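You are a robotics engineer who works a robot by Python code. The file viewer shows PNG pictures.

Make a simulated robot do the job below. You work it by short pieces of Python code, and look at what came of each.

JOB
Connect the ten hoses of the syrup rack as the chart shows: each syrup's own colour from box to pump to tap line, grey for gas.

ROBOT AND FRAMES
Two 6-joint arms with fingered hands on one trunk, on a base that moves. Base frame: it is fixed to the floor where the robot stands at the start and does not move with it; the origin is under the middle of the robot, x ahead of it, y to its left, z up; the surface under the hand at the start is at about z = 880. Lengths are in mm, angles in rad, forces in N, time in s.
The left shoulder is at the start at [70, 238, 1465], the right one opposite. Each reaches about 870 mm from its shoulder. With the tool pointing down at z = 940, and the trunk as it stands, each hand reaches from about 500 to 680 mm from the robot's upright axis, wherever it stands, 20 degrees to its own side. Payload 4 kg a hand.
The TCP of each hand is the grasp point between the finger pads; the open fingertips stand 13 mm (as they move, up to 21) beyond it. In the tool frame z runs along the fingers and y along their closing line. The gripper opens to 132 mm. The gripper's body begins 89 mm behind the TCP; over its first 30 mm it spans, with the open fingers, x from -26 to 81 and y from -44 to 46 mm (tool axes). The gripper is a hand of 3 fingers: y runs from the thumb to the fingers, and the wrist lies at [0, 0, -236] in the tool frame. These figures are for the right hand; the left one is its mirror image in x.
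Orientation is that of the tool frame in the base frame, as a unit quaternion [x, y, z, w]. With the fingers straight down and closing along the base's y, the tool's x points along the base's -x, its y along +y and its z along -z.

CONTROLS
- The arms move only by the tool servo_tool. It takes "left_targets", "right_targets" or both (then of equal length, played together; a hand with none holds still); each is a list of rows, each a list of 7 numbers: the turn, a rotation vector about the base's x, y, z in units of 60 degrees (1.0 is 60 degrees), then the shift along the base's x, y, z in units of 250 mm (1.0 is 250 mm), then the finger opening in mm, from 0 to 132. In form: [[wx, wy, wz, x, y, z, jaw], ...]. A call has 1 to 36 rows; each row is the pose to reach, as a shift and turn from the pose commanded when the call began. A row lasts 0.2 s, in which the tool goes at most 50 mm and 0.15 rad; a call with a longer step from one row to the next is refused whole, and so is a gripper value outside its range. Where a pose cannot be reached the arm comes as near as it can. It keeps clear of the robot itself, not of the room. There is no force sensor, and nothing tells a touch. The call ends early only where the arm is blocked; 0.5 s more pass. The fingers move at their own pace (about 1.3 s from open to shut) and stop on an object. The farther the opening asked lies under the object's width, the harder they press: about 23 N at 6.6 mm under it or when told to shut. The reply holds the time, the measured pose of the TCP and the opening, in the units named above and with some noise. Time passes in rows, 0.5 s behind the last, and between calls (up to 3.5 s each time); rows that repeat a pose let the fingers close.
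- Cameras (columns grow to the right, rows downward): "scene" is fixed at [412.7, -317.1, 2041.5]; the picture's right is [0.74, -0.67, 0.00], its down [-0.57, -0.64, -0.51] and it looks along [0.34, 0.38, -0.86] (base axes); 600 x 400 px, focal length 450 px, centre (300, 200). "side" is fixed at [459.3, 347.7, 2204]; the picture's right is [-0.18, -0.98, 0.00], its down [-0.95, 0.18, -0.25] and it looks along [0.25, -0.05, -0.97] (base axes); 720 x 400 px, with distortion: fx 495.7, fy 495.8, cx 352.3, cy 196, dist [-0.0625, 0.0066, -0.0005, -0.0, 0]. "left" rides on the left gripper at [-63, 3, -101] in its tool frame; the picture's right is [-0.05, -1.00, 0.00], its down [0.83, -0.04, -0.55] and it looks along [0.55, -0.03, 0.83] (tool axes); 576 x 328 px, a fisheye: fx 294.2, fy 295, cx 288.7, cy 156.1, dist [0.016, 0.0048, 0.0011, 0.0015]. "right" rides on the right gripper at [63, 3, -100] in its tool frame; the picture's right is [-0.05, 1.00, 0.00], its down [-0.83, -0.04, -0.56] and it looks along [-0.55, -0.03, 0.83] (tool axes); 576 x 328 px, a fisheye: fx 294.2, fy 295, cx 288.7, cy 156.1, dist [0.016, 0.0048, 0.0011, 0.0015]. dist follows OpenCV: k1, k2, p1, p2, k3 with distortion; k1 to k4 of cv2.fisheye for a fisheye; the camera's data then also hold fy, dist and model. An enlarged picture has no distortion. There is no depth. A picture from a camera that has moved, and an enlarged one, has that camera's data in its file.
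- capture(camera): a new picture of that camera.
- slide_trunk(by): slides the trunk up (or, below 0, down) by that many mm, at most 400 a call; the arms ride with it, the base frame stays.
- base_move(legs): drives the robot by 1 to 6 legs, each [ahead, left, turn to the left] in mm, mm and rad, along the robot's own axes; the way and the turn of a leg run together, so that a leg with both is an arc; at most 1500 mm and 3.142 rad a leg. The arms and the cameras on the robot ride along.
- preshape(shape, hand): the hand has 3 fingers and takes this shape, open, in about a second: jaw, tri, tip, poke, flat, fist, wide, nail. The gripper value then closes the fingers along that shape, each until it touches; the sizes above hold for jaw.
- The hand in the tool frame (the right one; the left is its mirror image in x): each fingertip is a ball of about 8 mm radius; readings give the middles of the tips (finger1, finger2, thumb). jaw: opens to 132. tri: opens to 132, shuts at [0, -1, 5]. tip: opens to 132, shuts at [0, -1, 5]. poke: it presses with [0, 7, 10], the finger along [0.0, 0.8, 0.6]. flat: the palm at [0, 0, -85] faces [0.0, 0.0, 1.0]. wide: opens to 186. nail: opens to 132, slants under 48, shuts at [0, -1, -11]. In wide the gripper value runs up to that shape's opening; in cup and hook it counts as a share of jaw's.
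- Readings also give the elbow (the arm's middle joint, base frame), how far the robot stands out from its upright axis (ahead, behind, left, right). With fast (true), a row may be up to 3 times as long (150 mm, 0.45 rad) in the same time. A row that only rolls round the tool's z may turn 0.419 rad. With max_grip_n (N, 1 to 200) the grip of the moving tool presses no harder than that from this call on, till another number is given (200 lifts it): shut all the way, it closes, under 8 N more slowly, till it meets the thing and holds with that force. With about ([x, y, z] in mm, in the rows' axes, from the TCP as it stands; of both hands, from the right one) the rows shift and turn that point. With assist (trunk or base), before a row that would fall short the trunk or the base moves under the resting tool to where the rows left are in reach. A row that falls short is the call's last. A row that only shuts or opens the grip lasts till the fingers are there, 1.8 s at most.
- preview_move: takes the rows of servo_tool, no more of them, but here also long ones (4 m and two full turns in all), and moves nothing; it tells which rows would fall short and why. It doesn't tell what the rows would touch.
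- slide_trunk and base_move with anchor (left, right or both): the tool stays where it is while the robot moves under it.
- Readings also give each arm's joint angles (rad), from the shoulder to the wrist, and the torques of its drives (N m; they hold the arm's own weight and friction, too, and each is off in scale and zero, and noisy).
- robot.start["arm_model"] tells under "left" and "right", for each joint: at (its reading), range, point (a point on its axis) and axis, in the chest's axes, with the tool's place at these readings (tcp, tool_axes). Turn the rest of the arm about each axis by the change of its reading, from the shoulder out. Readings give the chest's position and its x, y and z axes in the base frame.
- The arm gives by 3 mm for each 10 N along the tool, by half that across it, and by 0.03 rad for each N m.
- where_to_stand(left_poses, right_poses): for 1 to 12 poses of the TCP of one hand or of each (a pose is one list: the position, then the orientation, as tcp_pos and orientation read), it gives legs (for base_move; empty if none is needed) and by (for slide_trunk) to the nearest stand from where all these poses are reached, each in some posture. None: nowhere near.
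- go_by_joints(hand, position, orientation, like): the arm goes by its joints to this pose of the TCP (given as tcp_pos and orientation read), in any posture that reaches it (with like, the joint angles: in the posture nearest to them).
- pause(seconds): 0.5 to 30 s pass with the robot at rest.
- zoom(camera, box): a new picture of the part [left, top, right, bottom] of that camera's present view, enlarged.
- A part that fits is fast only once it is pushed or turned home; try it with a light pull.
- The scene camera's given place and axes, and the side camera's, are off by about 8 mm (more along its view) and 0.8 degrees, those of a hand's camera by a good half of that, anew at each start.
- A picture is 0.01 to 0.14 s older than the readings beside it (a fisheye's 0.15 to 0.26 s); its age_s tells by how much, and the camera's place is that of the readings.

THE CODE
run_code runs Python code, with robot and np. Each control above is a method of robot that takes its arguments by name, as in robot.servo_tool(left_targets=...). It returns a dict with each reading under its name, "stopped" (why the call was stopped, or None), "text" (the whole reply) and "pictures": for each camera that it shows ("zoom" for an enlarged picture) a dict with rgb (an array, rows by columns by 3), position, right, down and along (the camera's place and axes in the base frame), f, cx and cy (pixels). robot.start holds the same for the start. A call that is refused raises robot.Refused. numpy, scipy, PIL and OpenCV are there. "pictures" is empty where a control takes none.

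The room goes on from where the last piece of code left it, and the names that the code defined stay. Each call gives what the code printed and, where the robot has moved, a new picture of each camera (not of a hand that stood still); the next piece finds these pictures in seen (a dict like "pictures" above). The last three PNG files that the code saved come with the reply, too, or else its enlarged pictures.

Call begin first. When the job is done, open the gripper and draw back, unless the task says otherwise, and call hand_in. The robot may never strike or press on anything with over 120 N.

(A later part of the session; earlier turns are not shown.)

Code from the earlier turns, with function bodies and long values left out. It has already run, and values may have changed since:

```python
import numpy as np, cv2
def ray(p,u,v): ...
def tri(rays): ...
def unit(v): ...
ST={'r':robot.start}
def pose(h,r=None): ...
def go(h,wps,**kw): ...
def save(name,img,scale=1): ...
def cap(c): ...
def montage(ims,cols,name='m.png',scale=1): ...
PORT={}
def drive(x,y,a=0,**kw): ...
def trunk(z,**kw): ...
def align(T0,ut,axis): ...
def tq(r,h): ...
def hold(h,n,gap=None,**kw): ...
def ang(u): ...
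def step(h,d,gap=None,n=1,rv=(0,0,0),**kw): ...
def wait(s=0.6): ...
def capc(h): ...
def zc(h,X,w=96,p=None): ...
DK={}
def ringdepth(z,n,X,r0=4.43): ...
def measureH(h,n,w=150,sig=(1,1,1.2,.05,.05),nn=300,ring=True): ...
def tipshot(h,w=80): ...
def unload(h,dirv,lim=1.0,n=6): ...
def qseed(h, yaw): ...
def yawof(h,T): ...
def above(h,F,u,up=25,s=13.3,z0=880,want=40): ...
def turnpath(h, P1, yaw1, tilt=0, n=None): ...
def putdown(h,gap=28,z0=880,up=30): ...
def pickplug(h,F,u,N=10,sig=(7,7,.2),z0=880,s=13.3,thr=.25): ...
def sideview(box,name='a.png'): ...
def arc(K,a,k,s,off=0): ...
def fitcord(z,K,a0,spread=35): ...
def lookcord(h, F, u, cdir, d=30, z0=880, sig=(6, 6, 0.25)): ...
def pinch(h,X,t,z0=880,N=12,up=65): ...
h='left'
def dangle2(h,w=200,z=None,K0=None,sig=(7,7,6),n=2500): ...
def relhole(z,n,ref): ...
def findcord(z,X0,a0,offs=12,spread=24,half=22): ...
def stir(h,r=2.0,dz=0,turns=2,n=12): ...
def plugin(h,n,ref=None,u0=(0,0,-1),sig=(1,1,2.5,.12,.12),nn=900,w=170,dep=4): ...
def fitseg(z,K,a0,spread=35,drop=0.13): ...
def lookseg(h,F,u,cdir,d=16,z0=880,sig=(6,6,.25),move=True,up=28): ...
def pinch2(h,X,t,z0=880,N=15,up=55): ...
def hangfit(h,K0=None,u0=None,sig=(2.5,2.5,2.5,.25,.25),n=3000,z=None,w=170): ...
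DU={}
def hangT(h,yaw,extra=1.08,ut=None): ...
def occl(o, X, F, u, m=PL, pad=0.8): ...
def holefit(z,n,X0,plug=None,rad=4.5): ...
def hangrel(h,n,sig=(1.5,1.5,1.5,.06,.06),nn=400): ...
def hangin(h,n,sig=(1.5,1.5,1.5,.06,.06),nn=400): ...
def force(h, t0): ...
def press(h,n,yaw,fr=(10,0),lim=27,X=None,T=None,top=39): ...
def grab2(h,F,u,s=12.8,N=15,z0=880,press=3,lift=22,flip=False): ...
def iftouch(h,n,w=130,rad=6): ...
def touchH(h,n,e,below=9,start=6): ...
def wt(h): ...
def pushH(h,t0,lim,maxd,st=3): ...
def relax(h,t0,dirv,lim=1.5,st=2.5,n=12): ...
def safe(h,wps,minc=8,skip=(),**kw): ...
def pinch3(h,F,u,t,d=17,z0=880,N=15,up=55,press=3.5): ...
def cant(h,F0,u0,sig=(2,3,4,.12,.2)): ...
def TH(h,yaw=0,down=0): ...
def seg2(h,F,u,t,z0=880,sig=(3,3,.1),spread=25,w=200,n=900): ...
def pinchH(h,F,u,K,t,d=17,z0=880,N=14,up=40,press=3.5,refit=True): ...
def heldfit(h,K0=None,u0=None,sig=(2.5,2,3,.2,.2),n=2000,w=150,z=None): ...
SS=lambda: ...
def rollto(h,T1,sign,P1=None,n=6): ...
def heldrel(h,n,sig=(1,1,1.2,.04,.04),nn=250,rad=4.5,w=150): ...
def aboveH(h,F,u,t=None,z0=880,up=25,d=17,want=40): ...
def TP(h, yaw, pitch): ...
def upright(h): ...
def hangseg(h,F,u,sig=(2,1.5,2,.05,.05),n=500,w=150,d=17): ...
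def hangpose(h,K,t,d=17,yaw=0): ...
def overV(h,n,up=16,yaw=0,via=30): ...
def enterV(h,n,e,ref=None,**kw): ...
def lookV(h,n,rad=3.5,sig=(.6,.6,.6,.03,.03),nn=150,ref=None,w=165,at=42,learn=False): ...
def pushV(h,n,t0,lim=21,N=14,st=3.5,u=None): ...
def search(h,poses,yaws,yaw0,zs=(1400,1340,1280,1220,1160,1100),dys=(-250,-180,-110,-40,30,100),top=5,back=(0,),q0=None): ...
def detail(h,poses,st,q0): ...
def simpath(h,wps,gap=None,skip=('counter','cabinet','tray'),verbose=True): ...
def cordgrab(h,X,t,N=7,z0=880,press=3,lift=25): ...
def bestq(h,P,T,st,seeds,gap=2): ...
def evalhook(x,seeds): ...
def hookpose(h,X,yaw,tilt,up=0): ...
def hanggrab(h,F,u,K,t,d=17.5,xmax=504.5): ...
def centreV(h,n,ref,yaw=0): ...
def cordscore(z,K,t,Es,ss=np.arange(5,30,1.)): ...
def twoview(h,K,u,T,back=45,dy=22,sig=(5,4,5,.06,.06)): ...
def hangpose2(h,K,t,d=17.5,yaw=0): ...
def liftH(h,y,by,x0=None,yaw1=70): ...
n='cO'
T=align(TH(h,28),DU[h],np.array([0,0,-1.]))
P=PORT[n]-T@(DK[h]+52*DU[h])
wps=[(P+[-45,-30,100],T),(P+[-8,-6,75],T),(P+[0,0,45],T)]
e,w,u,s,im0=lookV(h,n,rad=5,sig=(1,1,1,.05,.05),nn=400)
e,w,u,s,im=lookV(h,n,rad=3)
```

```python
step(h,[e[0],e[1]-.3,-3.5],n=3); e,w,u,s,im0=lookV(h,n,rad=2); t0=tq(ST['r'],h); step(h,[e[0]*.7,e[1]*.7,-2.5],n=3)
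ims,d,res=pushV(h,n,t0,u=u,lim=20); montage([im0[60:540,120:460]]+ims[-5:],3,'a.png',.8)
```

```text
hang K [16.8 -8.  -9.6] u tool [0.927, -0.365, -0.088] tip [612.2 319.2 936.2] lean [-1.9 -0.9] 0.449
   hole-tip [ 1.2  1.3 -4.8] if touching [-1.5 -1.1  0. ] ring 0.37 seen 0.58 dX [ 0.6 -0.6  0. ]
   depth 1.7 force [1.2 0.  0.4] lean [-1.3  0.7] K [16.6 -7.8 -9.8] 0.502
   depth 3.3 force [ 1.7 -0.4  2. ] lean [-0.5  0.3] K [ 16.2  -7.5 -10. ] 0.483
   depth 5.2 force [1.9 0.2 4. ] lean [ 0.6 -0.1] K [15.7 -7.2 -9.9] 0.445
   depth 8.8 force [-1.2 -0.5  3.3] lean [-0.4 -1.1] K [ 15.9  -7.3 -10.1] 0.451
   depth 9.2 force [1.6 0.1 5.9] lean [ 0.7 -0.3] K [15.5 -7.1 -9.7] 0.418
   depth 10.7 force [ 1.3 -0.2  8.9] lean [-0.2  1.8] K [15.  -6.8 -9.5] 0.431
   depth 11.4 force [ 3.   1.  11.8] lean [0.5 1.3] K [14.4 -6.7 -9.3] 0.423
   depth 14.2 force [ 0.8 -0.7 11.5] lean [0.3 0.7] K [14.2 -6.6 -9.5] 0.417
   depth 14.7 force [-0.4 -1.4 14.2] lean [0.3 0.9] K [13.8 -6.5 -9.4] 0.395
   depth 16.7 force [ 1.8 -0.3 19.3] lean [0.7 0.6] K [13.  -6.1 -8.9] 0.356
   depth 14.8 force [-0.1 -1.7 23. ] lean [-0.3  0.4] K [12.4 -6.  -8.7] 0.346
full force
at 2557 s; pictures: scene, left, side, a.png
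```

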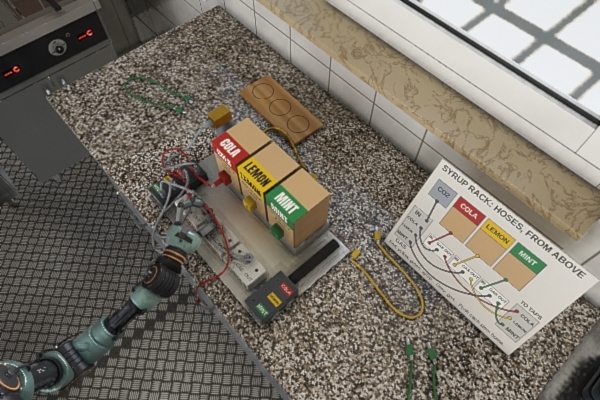

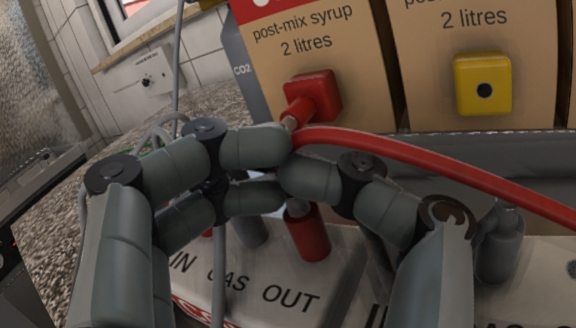

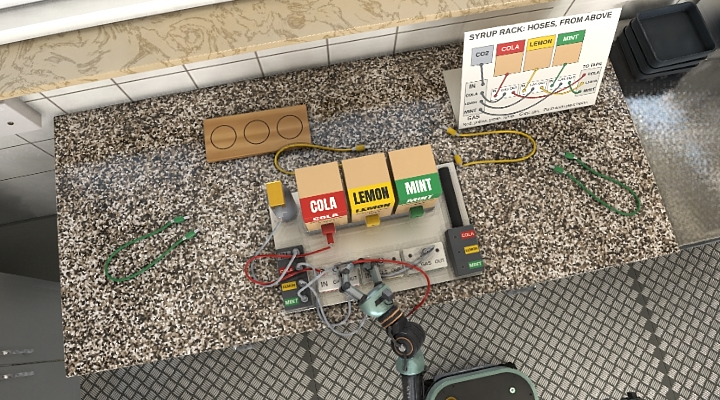

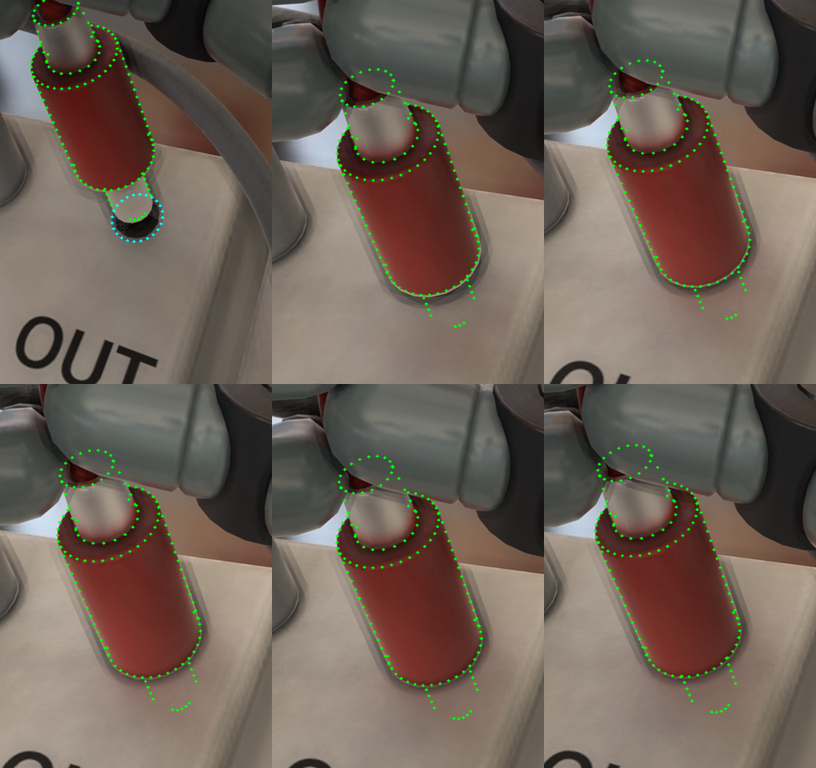

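```python
relax(h,t0,[0,0,1]); hold(h,3,gap=22); wait(.5); a=cap('left')['rgb']
P,T=pose(h); go(h,[(P-25*T[:,2]+[0,0,6],T),(P-70*T[:,2]+[0,0,25],T)],step=8); wait(.5); b=cap('left')['rgb']; zz=zc(h,PORT['cO']+[0,0,15],200)
drive(-170,-110,0); P,T=pose(h); go(h,[([430,190,1010],TH(h))],step=20); wait(.5); c=cap('left')['rgb']
montage([a,b,c],2,'c.png'); save('b.png',zz['rgb']); z=sideview([260,210,500,360]); print(pose(h)[0])
```

```text
relaxed [ 0.1 -2.6  1.4]
base [-165.1, -114.7, 0.003] None
[ 429.8  189.3 1011.4]
at 2572 s; pictures: scene, right, left, side, c.png, b.png, a.png
```

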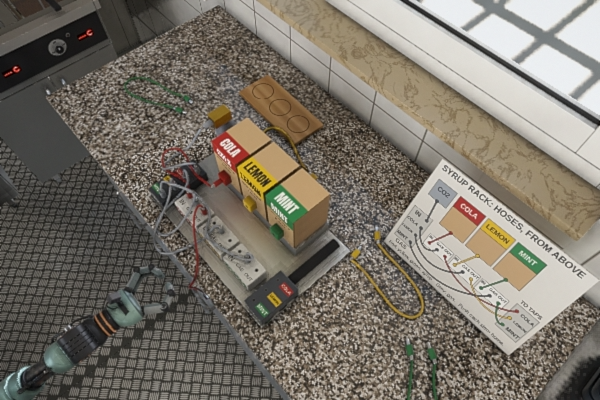

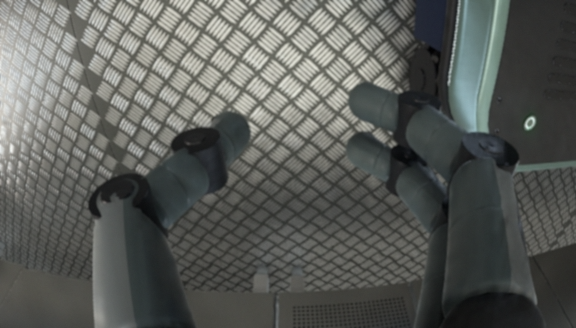

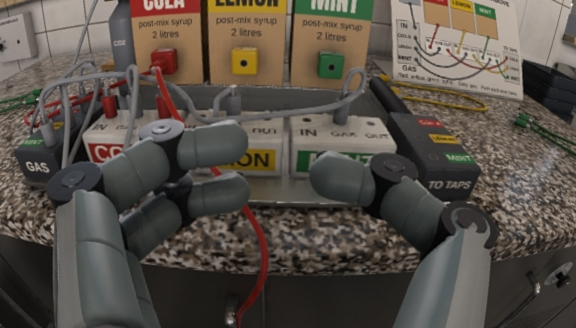

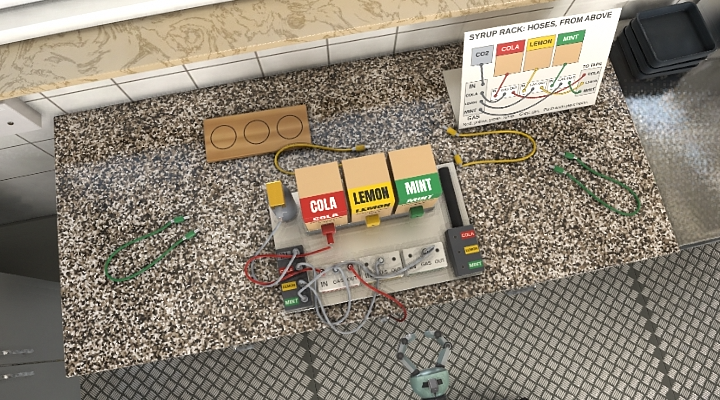

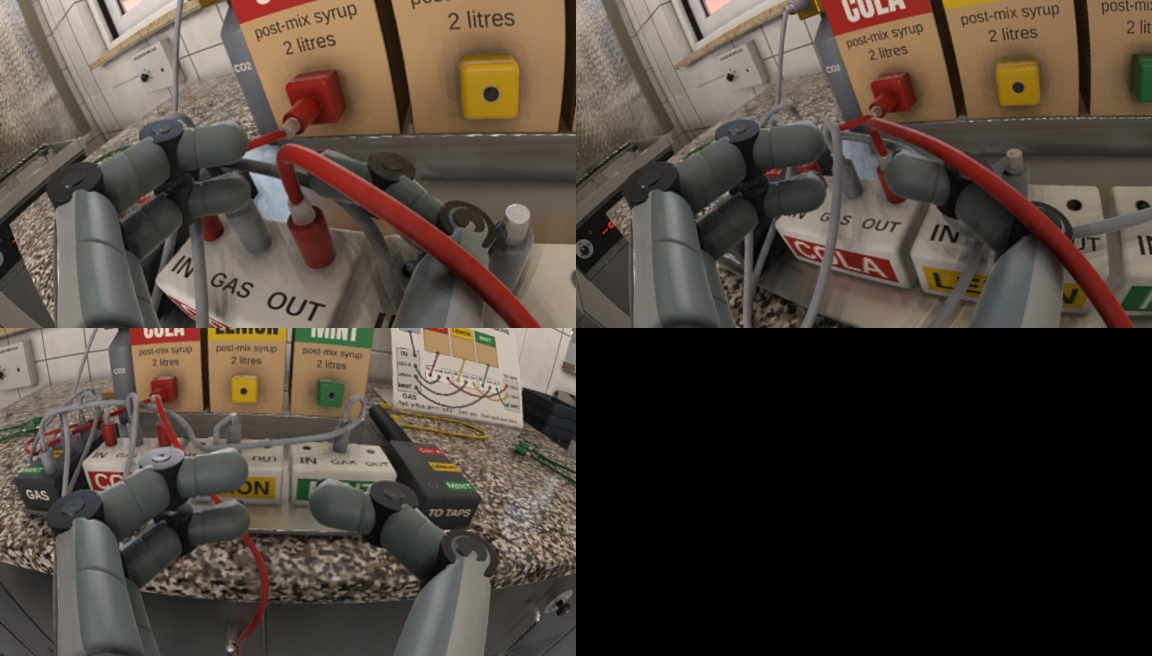

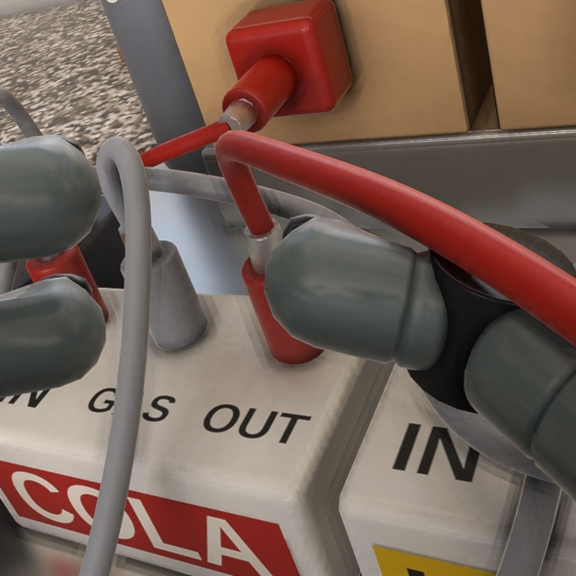

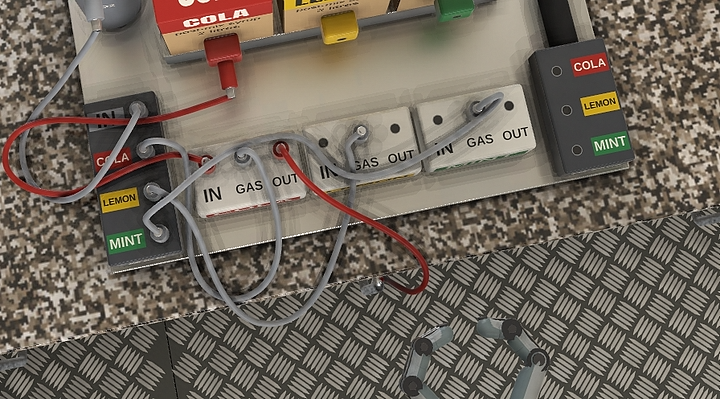

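```python
drive(-235,-80,0); P,T=pose(h); go(h,[([350,215,960],TH(h,0,10))],step=25); trunk(960); P,T=pose(h); print(P)
wps=[([385,215,720],TH(h,0,5))]; print(simpath(h,wps,skip=())); safe(h,wps,step=25); wait(.6); p1=capc(h); save('a.png',p1['rgb'],2)
```

```text
base [-239.1, -74.6, 0.003] None
[349.9 214.2 759.3]
simpath margin 0.37 jump 0.1 clear (56.5, 'handles', [-12.0, 19.0, 4.0]) end [-0.03, 0.25, 0.0, 1.99, 0.04, -0.47, 1.78]
(np.float64(0.3690112250114186), 56.5)
at 2579 s; pictures: scene, right, left, side, a.png
```

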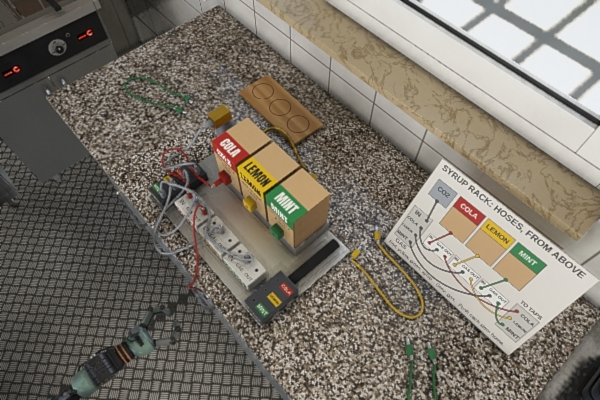

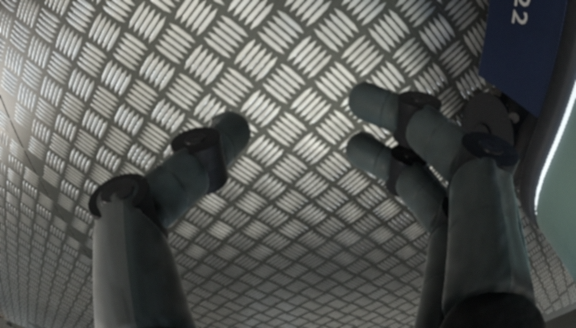

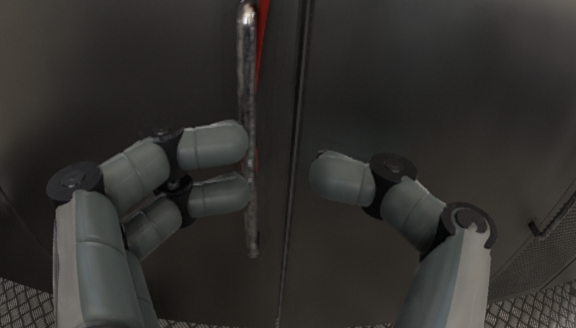

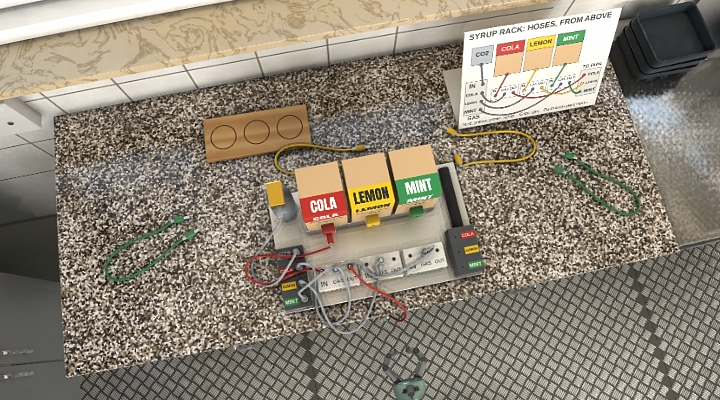

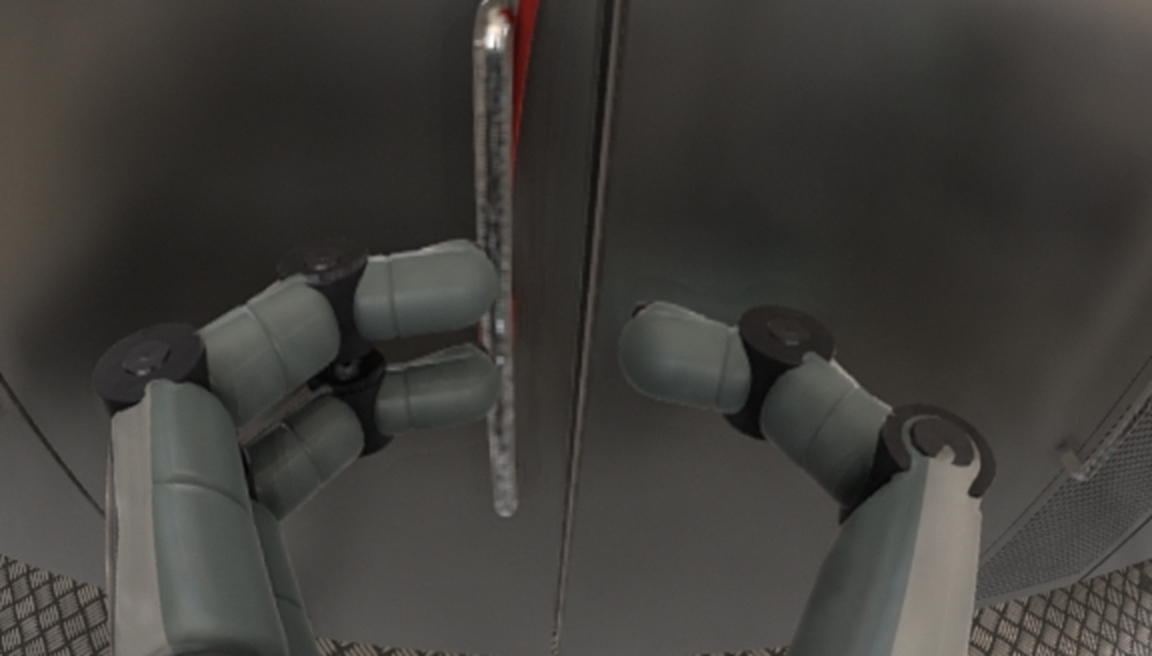

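```python
trunk(1060); P,T=pose(h); go(h,[([395,235,835],TH(h,0,0))],step=20,gap=30); wait(.5); p1=capc(h)
go(h,[([395,170,835],TH(h,0,0))],step=20); wait(.5); p2=capc(h); montage([p1['rgb'],p2['rgb']],1,'a.png',1.7)
```

```text
at 2584 s; pictures: scene, right, left, side, a.png
```

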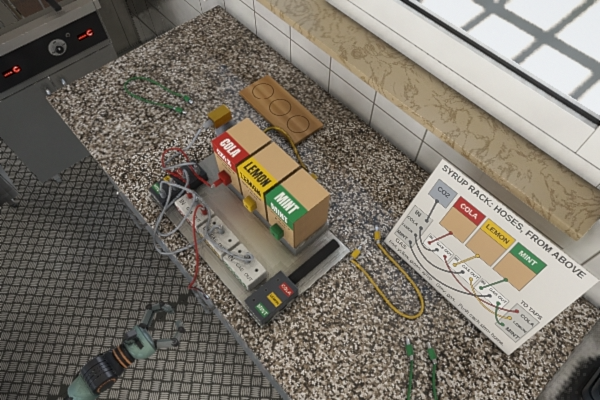

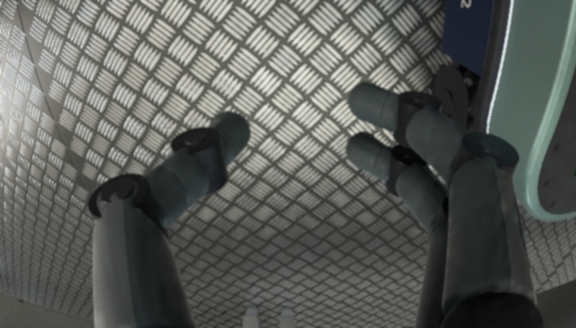

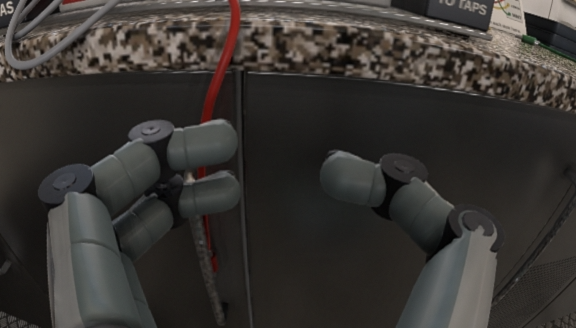

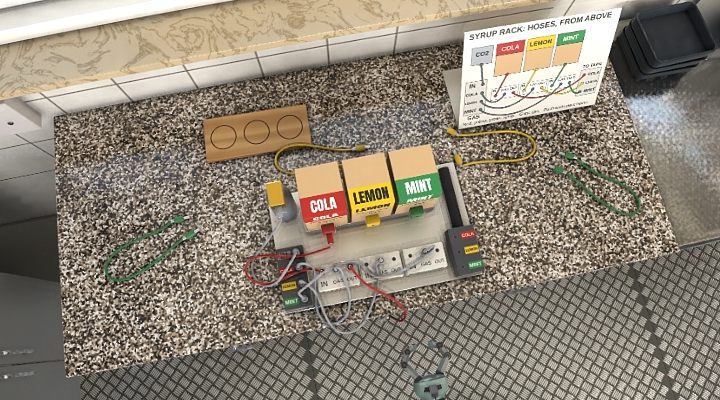

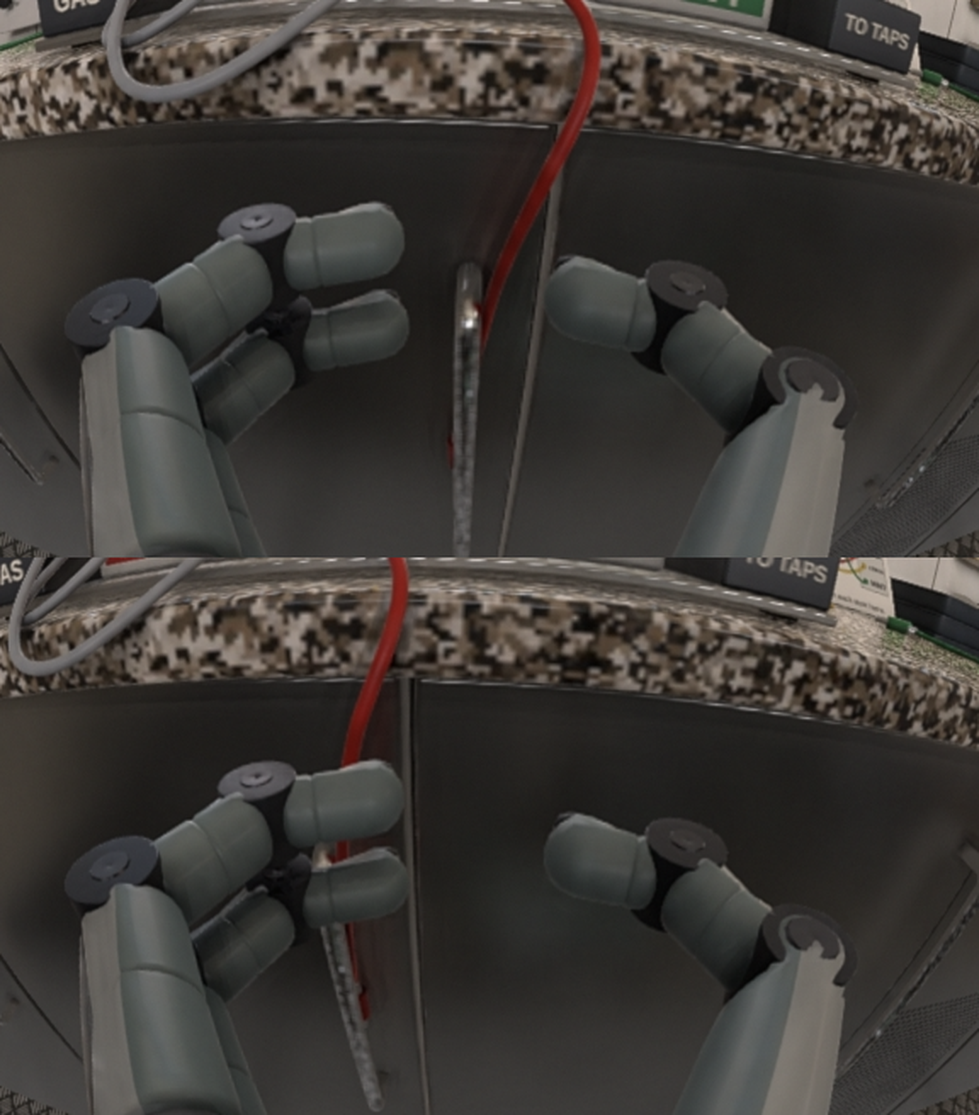

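```python
def colmask(im,col):
    im=im.astype(float); r,g,b=im[...,0],im[...,1],im[...,2]
    if col=='red': return (r>1.9*g)&(r>1.9*b)&(r>45)
    if col=='green': return (g>1.5*r)&(g>1.25*b)&(g>30)
    if col=='yellow': return (r>2.2*b)&(g>1.7*b)&(g>.6*r)&(r>55)
def rowline(p,col,v0,v1,u0=0,u1=576):
    m=colmask(p['rgb'],col); out=[]
    for v in range(v0,v1):
        u=np.nonzero(m[v,u0:u1])[0]+u0
        if 2<=len(u) and u.max()-u.min()<30: out.append((u.mean()+.5,v+.5))
    return out
def curve2(p1,p2,L1,L2,every=8):
    R2=[ray(p2,*q) for q in L2]; out=[]
    for q in L1[::every]:
        r1=ray(p1,*q); c=[tri([r1,r]) for r in R2]; X,e=min(c,key=lambda t:t[1][0])
        if e[0]<.6: out.append(X)
    return np.array(out)
Cv=curve2(p1,p2,rowline(p1,'red',2,200,250,400),rowline(p2,'red',2,200,170,300)); print(Cv)
```

```text
[[492.8 203.1 889. ]
 [486.1 200.6 884.7]
 [478.6 199.3 880.3]
 [474.  198.8 875.9]
 [469.4 199.3 871.7]
 [465.7 199.9 867.4]
 [464.2 200.8 862.8]
 [462.5 202.4 858. ]
 [460.1 203.8 853.6]
 [458.3 205.7 849.2]
 [457.9 207.3 844.3]
 [456.5 209.4 839.6]
 [458.  211.6 833.8]
 [457.9 213.5 828.5]
 [459.3 214.9 822.4]
 [453.6 217.6 819.6]
 [473.7 227.9 768.9]
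 [470.1 229.6 764.3]]
at 2584 s; pictures: none, as the robot has not moved
```

```python
Xc=np.array([457.5,211.5,834.]); tc=unit([0,-.33,.94]); P,T=hangpose2(h,Xc,tc,d=0); print(P)
go(h,[(P-[45,0,0],T),(P-[15,0,0],T)],gap=26,step=12); wait(.5); a=cap('left')['rgb']; go(h,[(P,T)],step=5); hold(h,7,gap=0,max_grip_n=6); b=cap('left')['rgb']; print(ST['r'][h+'_fingertips'])
montage([a,b],2,'a.png')
```

```text
[468.8 211.5 834. ]
[[-12.0, 6.2, -9.9], [11.8, 4.6, -9.8], [0.0, -11.3, -10.9]]
at 2590 s; pictures: scene, left, side, a.png
```

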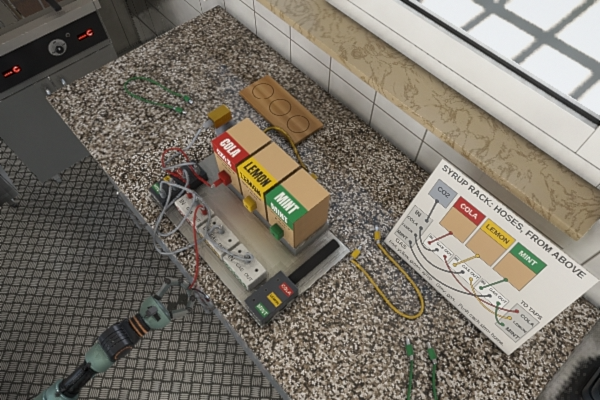

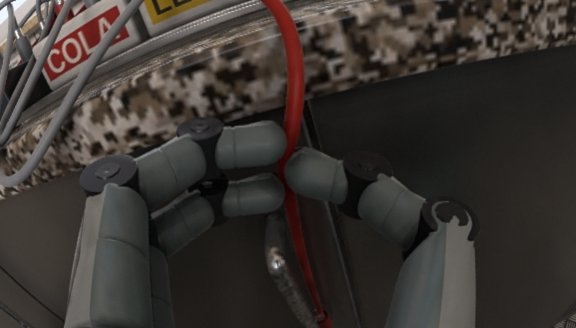

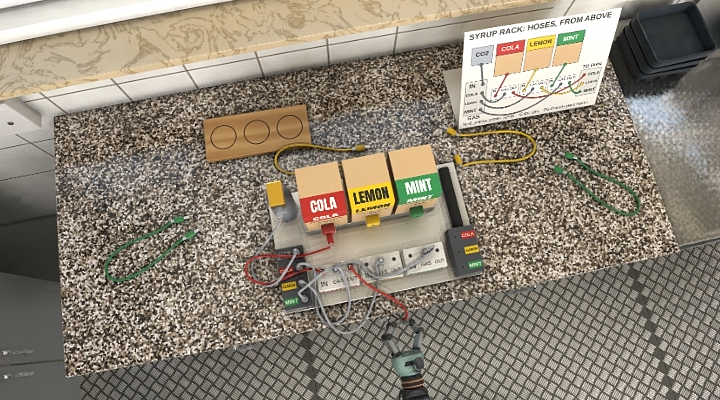

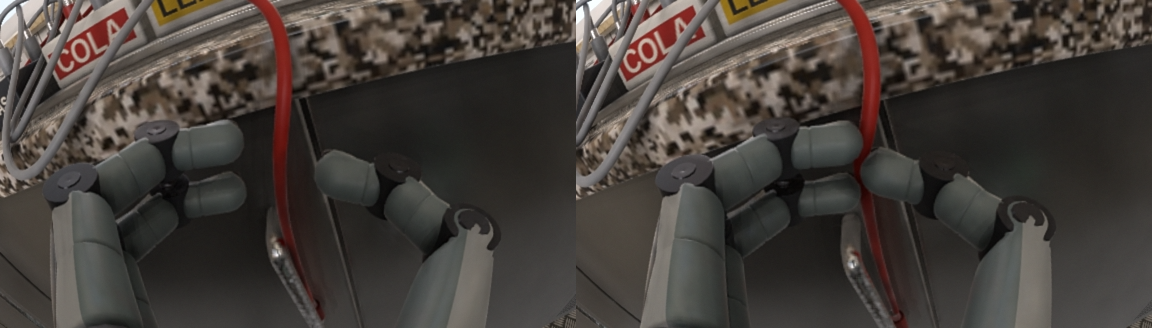

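```python
drive(-235,-140,0,anchor='left')
wps=[hangpose2(h,np.array([457.,190,845]),unit([0,0,1]),0),hangpose2(h,np.array([458.,150,862]),unit([.1,.25,1]),0),hangpose2(h,np.array([460.,128,875]),unit([.25,.35,1]),0)]
t0=tq(ST['r'],h); print(simpath(h,wps,skip=('handles',))); go(h,wps,step=8,rstep=.08); wait(1); save('c.png',cap('left')['rgb'],1.5); z=sideview([300,230,500,370])
```

```text
base [-236.9, -146.7, 0.007] None
simpath margin 0.19 jump 0.09 clear (-10.8, 'counter', [-12.0, 8.0, 4.0]) end [0.34, 0.15, 0.0, 1.84, 0.17, -0.84, 1.91]
(np.float64(0.18713801543836786), -10.8)
at 2598 s; pictures: scene, right, left, side, c.png, a.png
```

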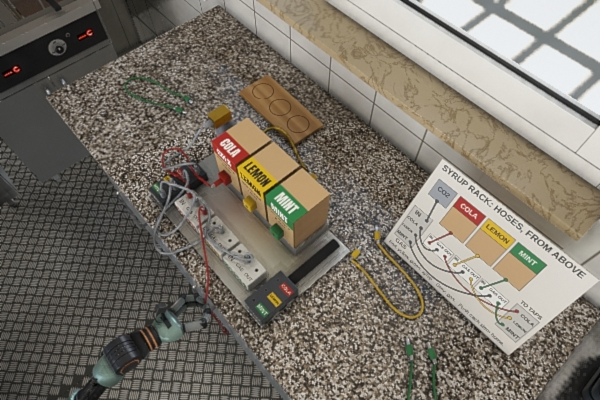

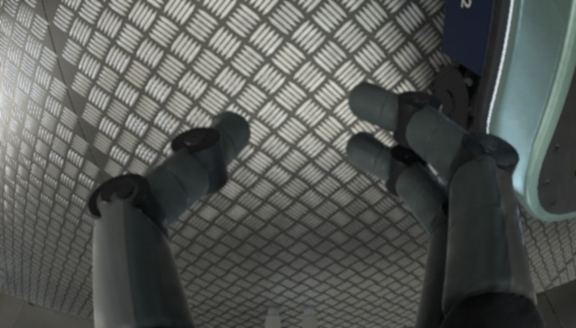

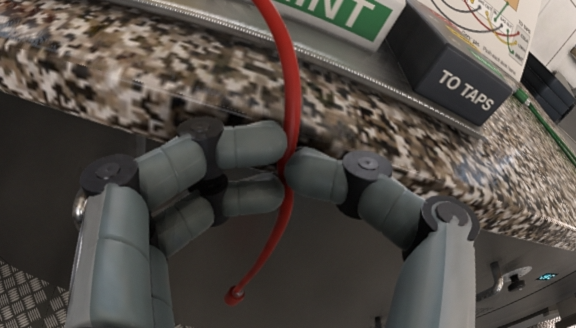

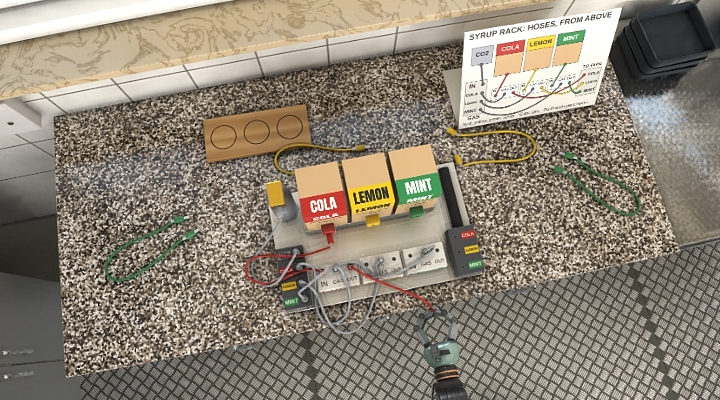

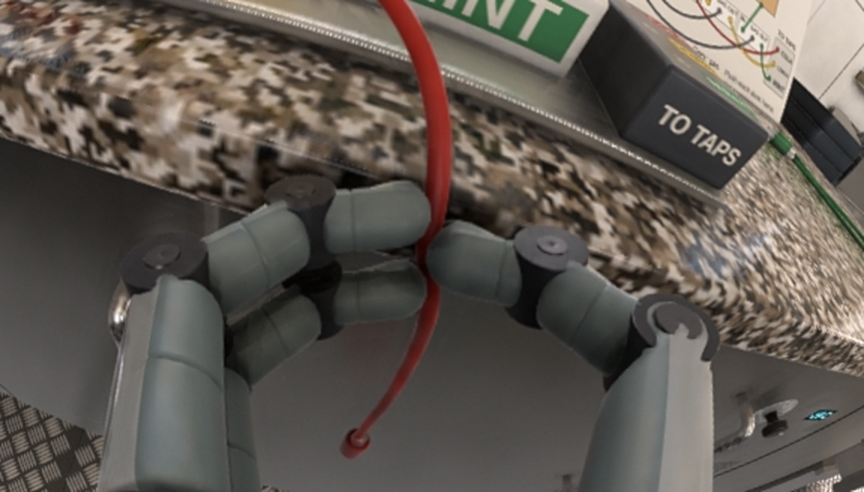

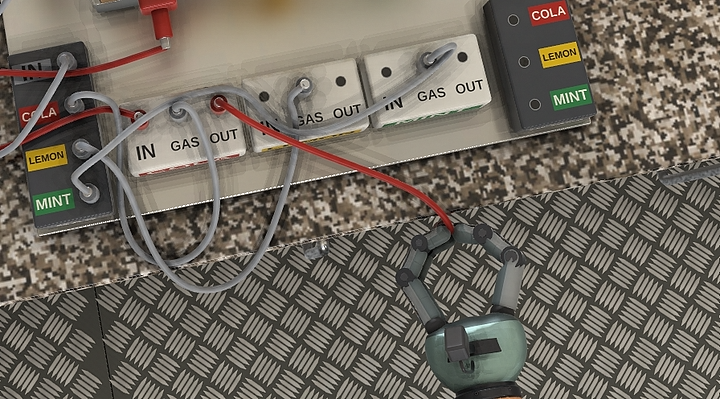

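```python
step(h,[4,5,0],n=2); hold(h,4,gap=30); wait(1); P,T=pose(h); go(h,[(P-45*T[:,2],T),([400,140,830],TH(h))],step=10); trunk(985); wait(1); p1=capc(h); save('c.png',p1['rgb'],2); print(pose(h)[0])
```

```text
[398.  138.5 755.2]
at 2608 s; pictures: scene, right, left, side, c.png
```

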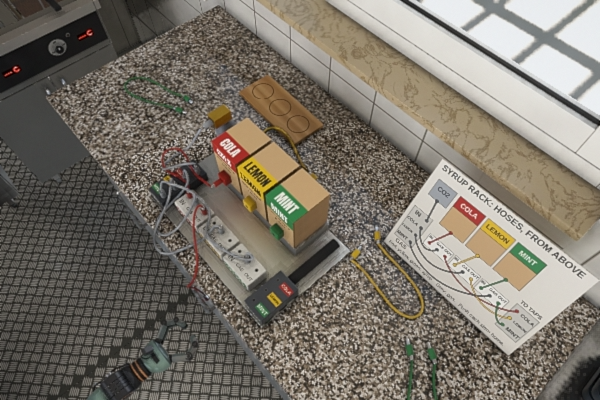

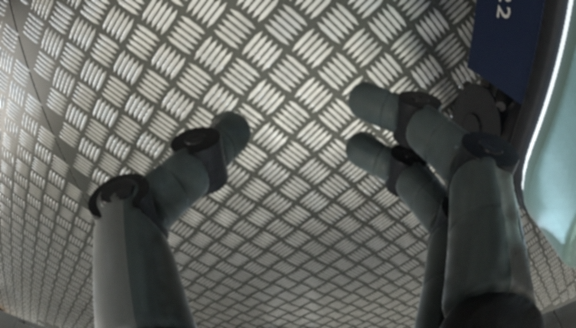

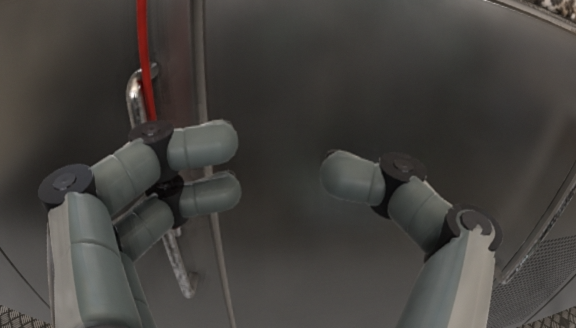

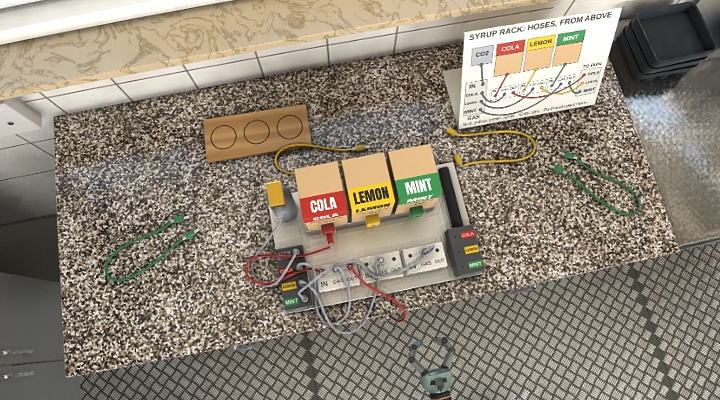

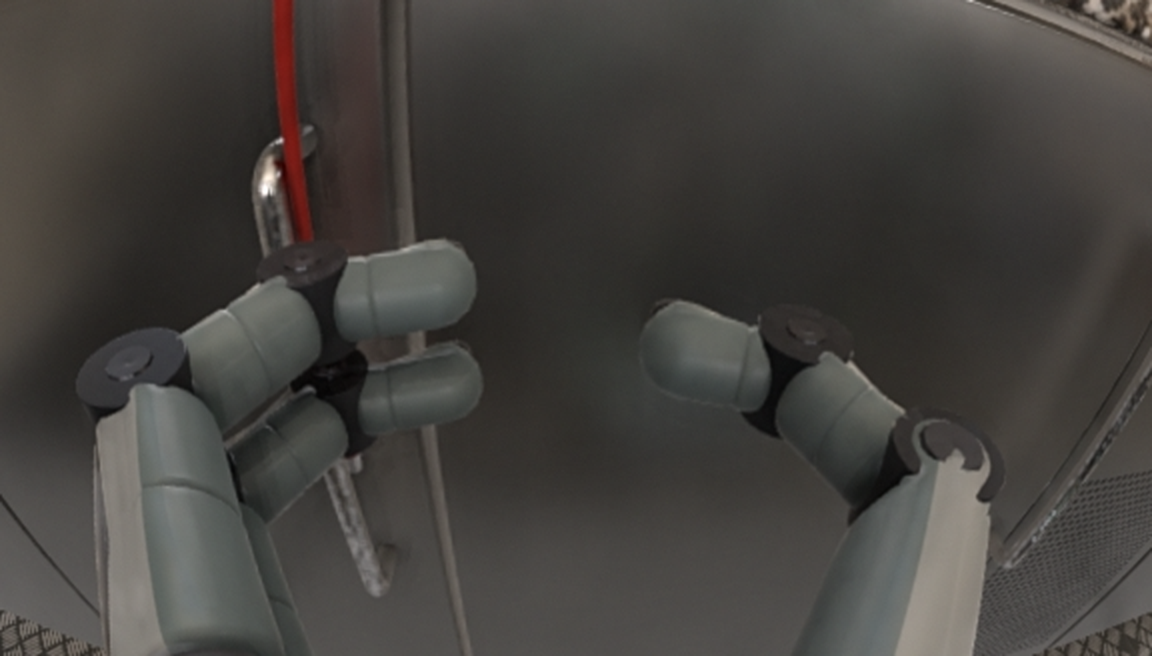

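```python
trunk(1060); go(h,[([395,170,835],TH(h,0,0))],step=20); drive(-235,-70,0,anchor='left') ; go(h,[([395,180,835],TH(h,0,0))],step=20); wait(.5); p2=capc(h)
go(h,[([395,235,835],TH(h,0,0))],step=20); wait(.5); p1=capc(h)
Cv=curve2(p1,p2,rowline(p1,'red',2,200,250,400),rowline(p2,'red',2,200,170,300),every=6); print(Cv); montage([p1['rgb'],p2['rgb']],2,'a.png')
```

```text
base [-234.3, -65.0, 0.005] None
[[495.1 201.8 885.4]
 [489.5 200.5 881.9]
 [486.2 199.7 878.4]
 [480.9 199.5 875.2]
 [479.7 199.9 871.5]
 [475.6 200.3 868.3]
 [474.3 201.1 864.8]
 [472.1 202.  861.4]
 [469.9 203.6 857.7]
 [469.4 204.7 854. ]
 [466.2 206.2 851. ]
 [465.6 208.2 847. ]
 [465.7 209.9 843.1]
 [465.8 211.9 839.1]
 [465.8 214.  835. ]
 [464.8 215.5 831. ]
 [465.5 216.9 826.6]
 [465.4 218.1 822.5]
 [467.  219.  817.4]
 [467.8 220.2 813. ]
 [479.5 227.8 764.7]]
at 2616 s; pictures: scene, right, left, side, a.png
```

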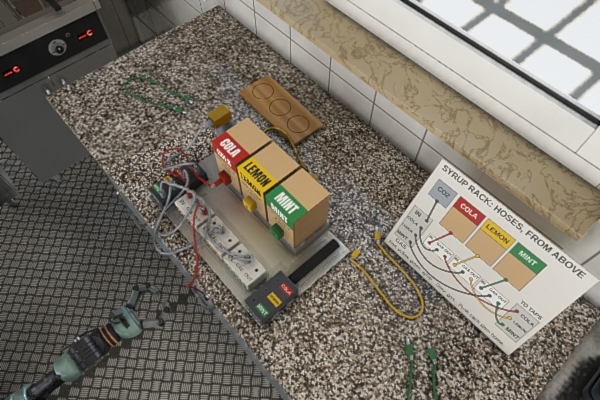

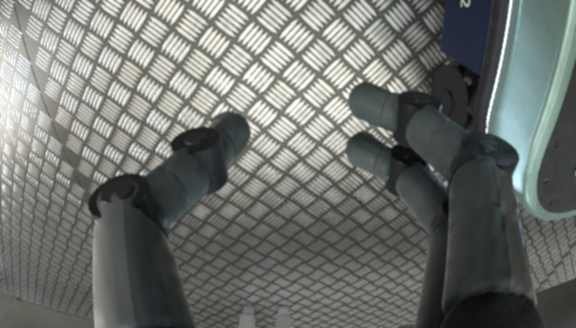

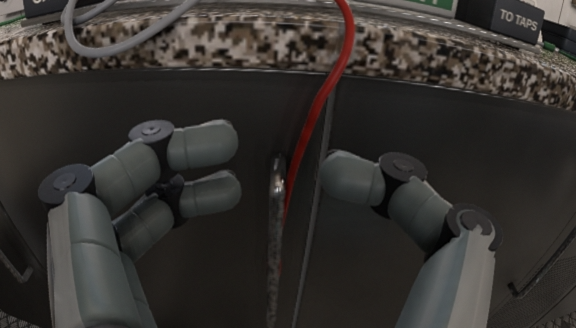

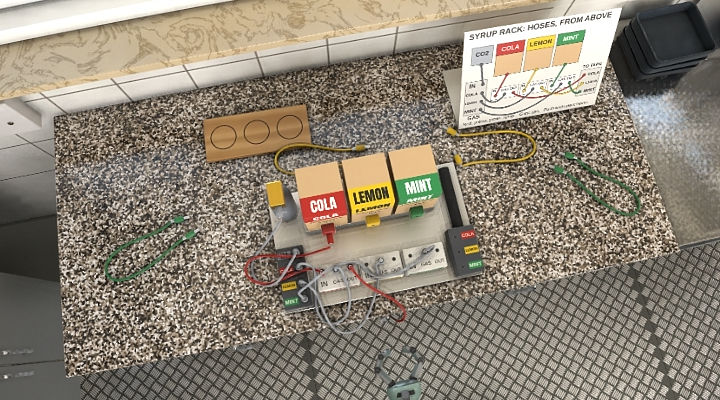

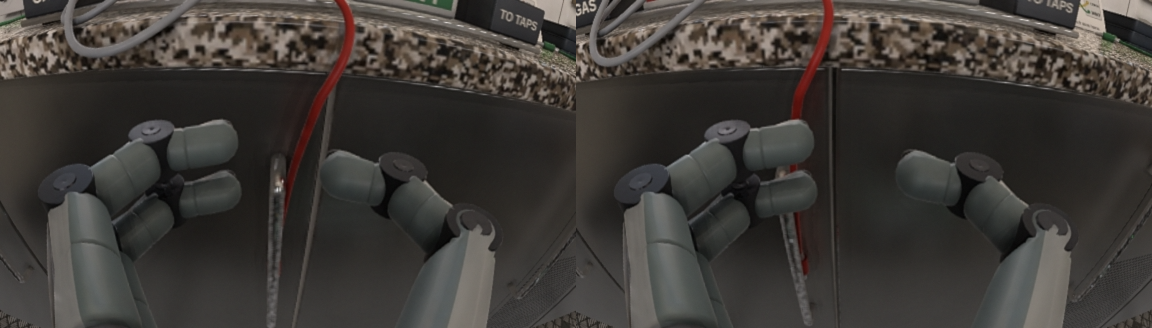

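```python
Xc=np.array([459.,213.5,835.]); tc=unit([0,-.35,.94]); P,T=hangpose2(h,Xc,tc,d=0)
go(h,[(P-[45,0,0],T),(P-[15,0,0],T)],gap=26,step=12); go(h,[(P,T)],step=5); hold(h,7,gap=0,max_grip_n=6); a=cap('left')['rgb']; ft=ST['r'][h+'_fingertips']; print(ft)
if ft[0][1]-ft[2][1]>12:
    wps=[hangpose2(h,np.array([452.,195,842]),unit([0,0,1]),0),hangpose2(h,np.array([425.,200,860]),unit([.3,0,1]),0)]; go(h,wps,step=8,rstep=.08); wait(1); b=cap('left')['rgb']
    montage([a,b],2,'c.png'); z=sideview([300,230,500,370])
```

```text
[[-12.0, 6.8, -9.6], [12.2, 6.0, -10.0], [-0.5, -12.2, -10.9]]
at 2626 s; pictures: scene, left, side, c.png, a.png
```

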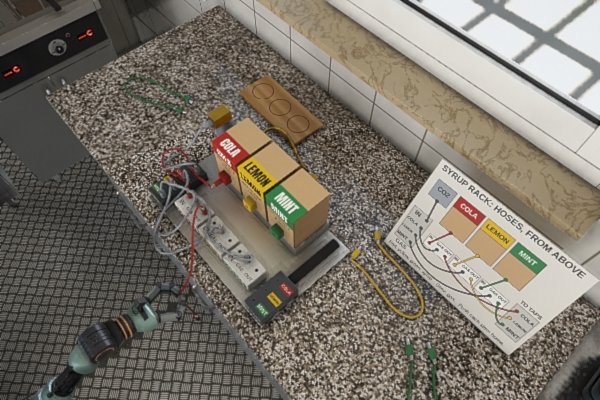

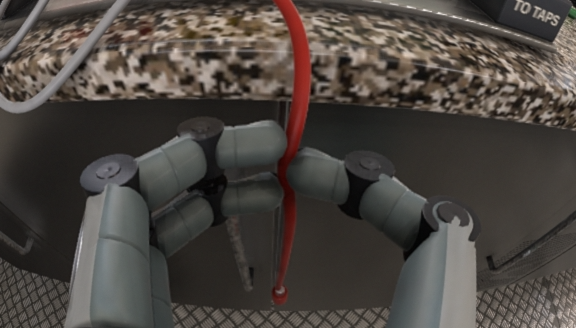

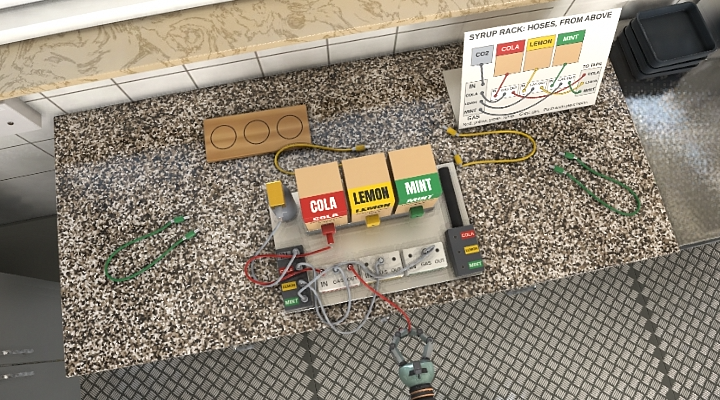

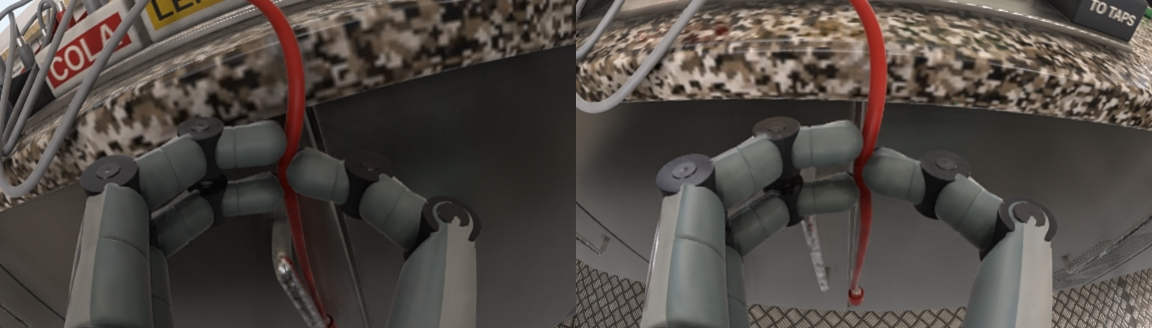

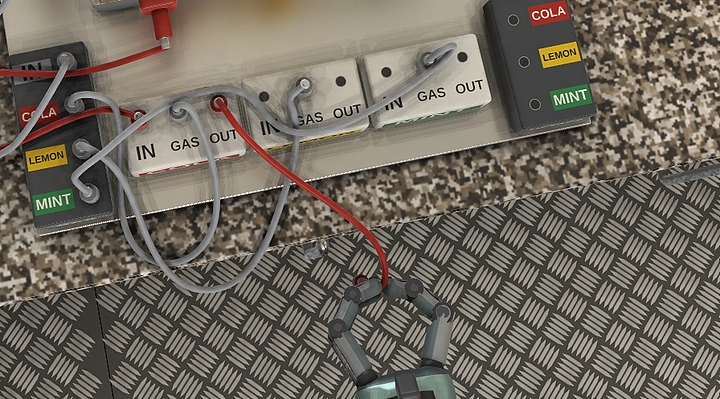

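```python
go(h,[hangpose2(h,np.array([405.,245,885]),unit([.4,0,1]),0)],step=8); drive(-235,40,0)
go(h,[hangpose2(h,np.array([400.,350,850]),unit([.5,-.1,1]),0),hangpose2(h,np.array([410.,350,822]),unit([.5,-.1,1]),0)],step=8); a=cap('left')['rgb']
hold(h,5,gap=50); wait(1.5); P,T=pose(h); go(h,[(P+[-45,0,0],T),([365,340,815],TH(h))],step=10,gap=26); trunk(965); wait(1); p1=capc(h); save('c.png',p1['rgb'],2); print(pose(h)[0]); z=sideview([260,230,460,370])
```

```text
base [-235.6, 40.3, 0.006] None
[365.4 340.9 719.5]
at 2644 s; pictures: scene, right, left, side, c.png, a.png
```

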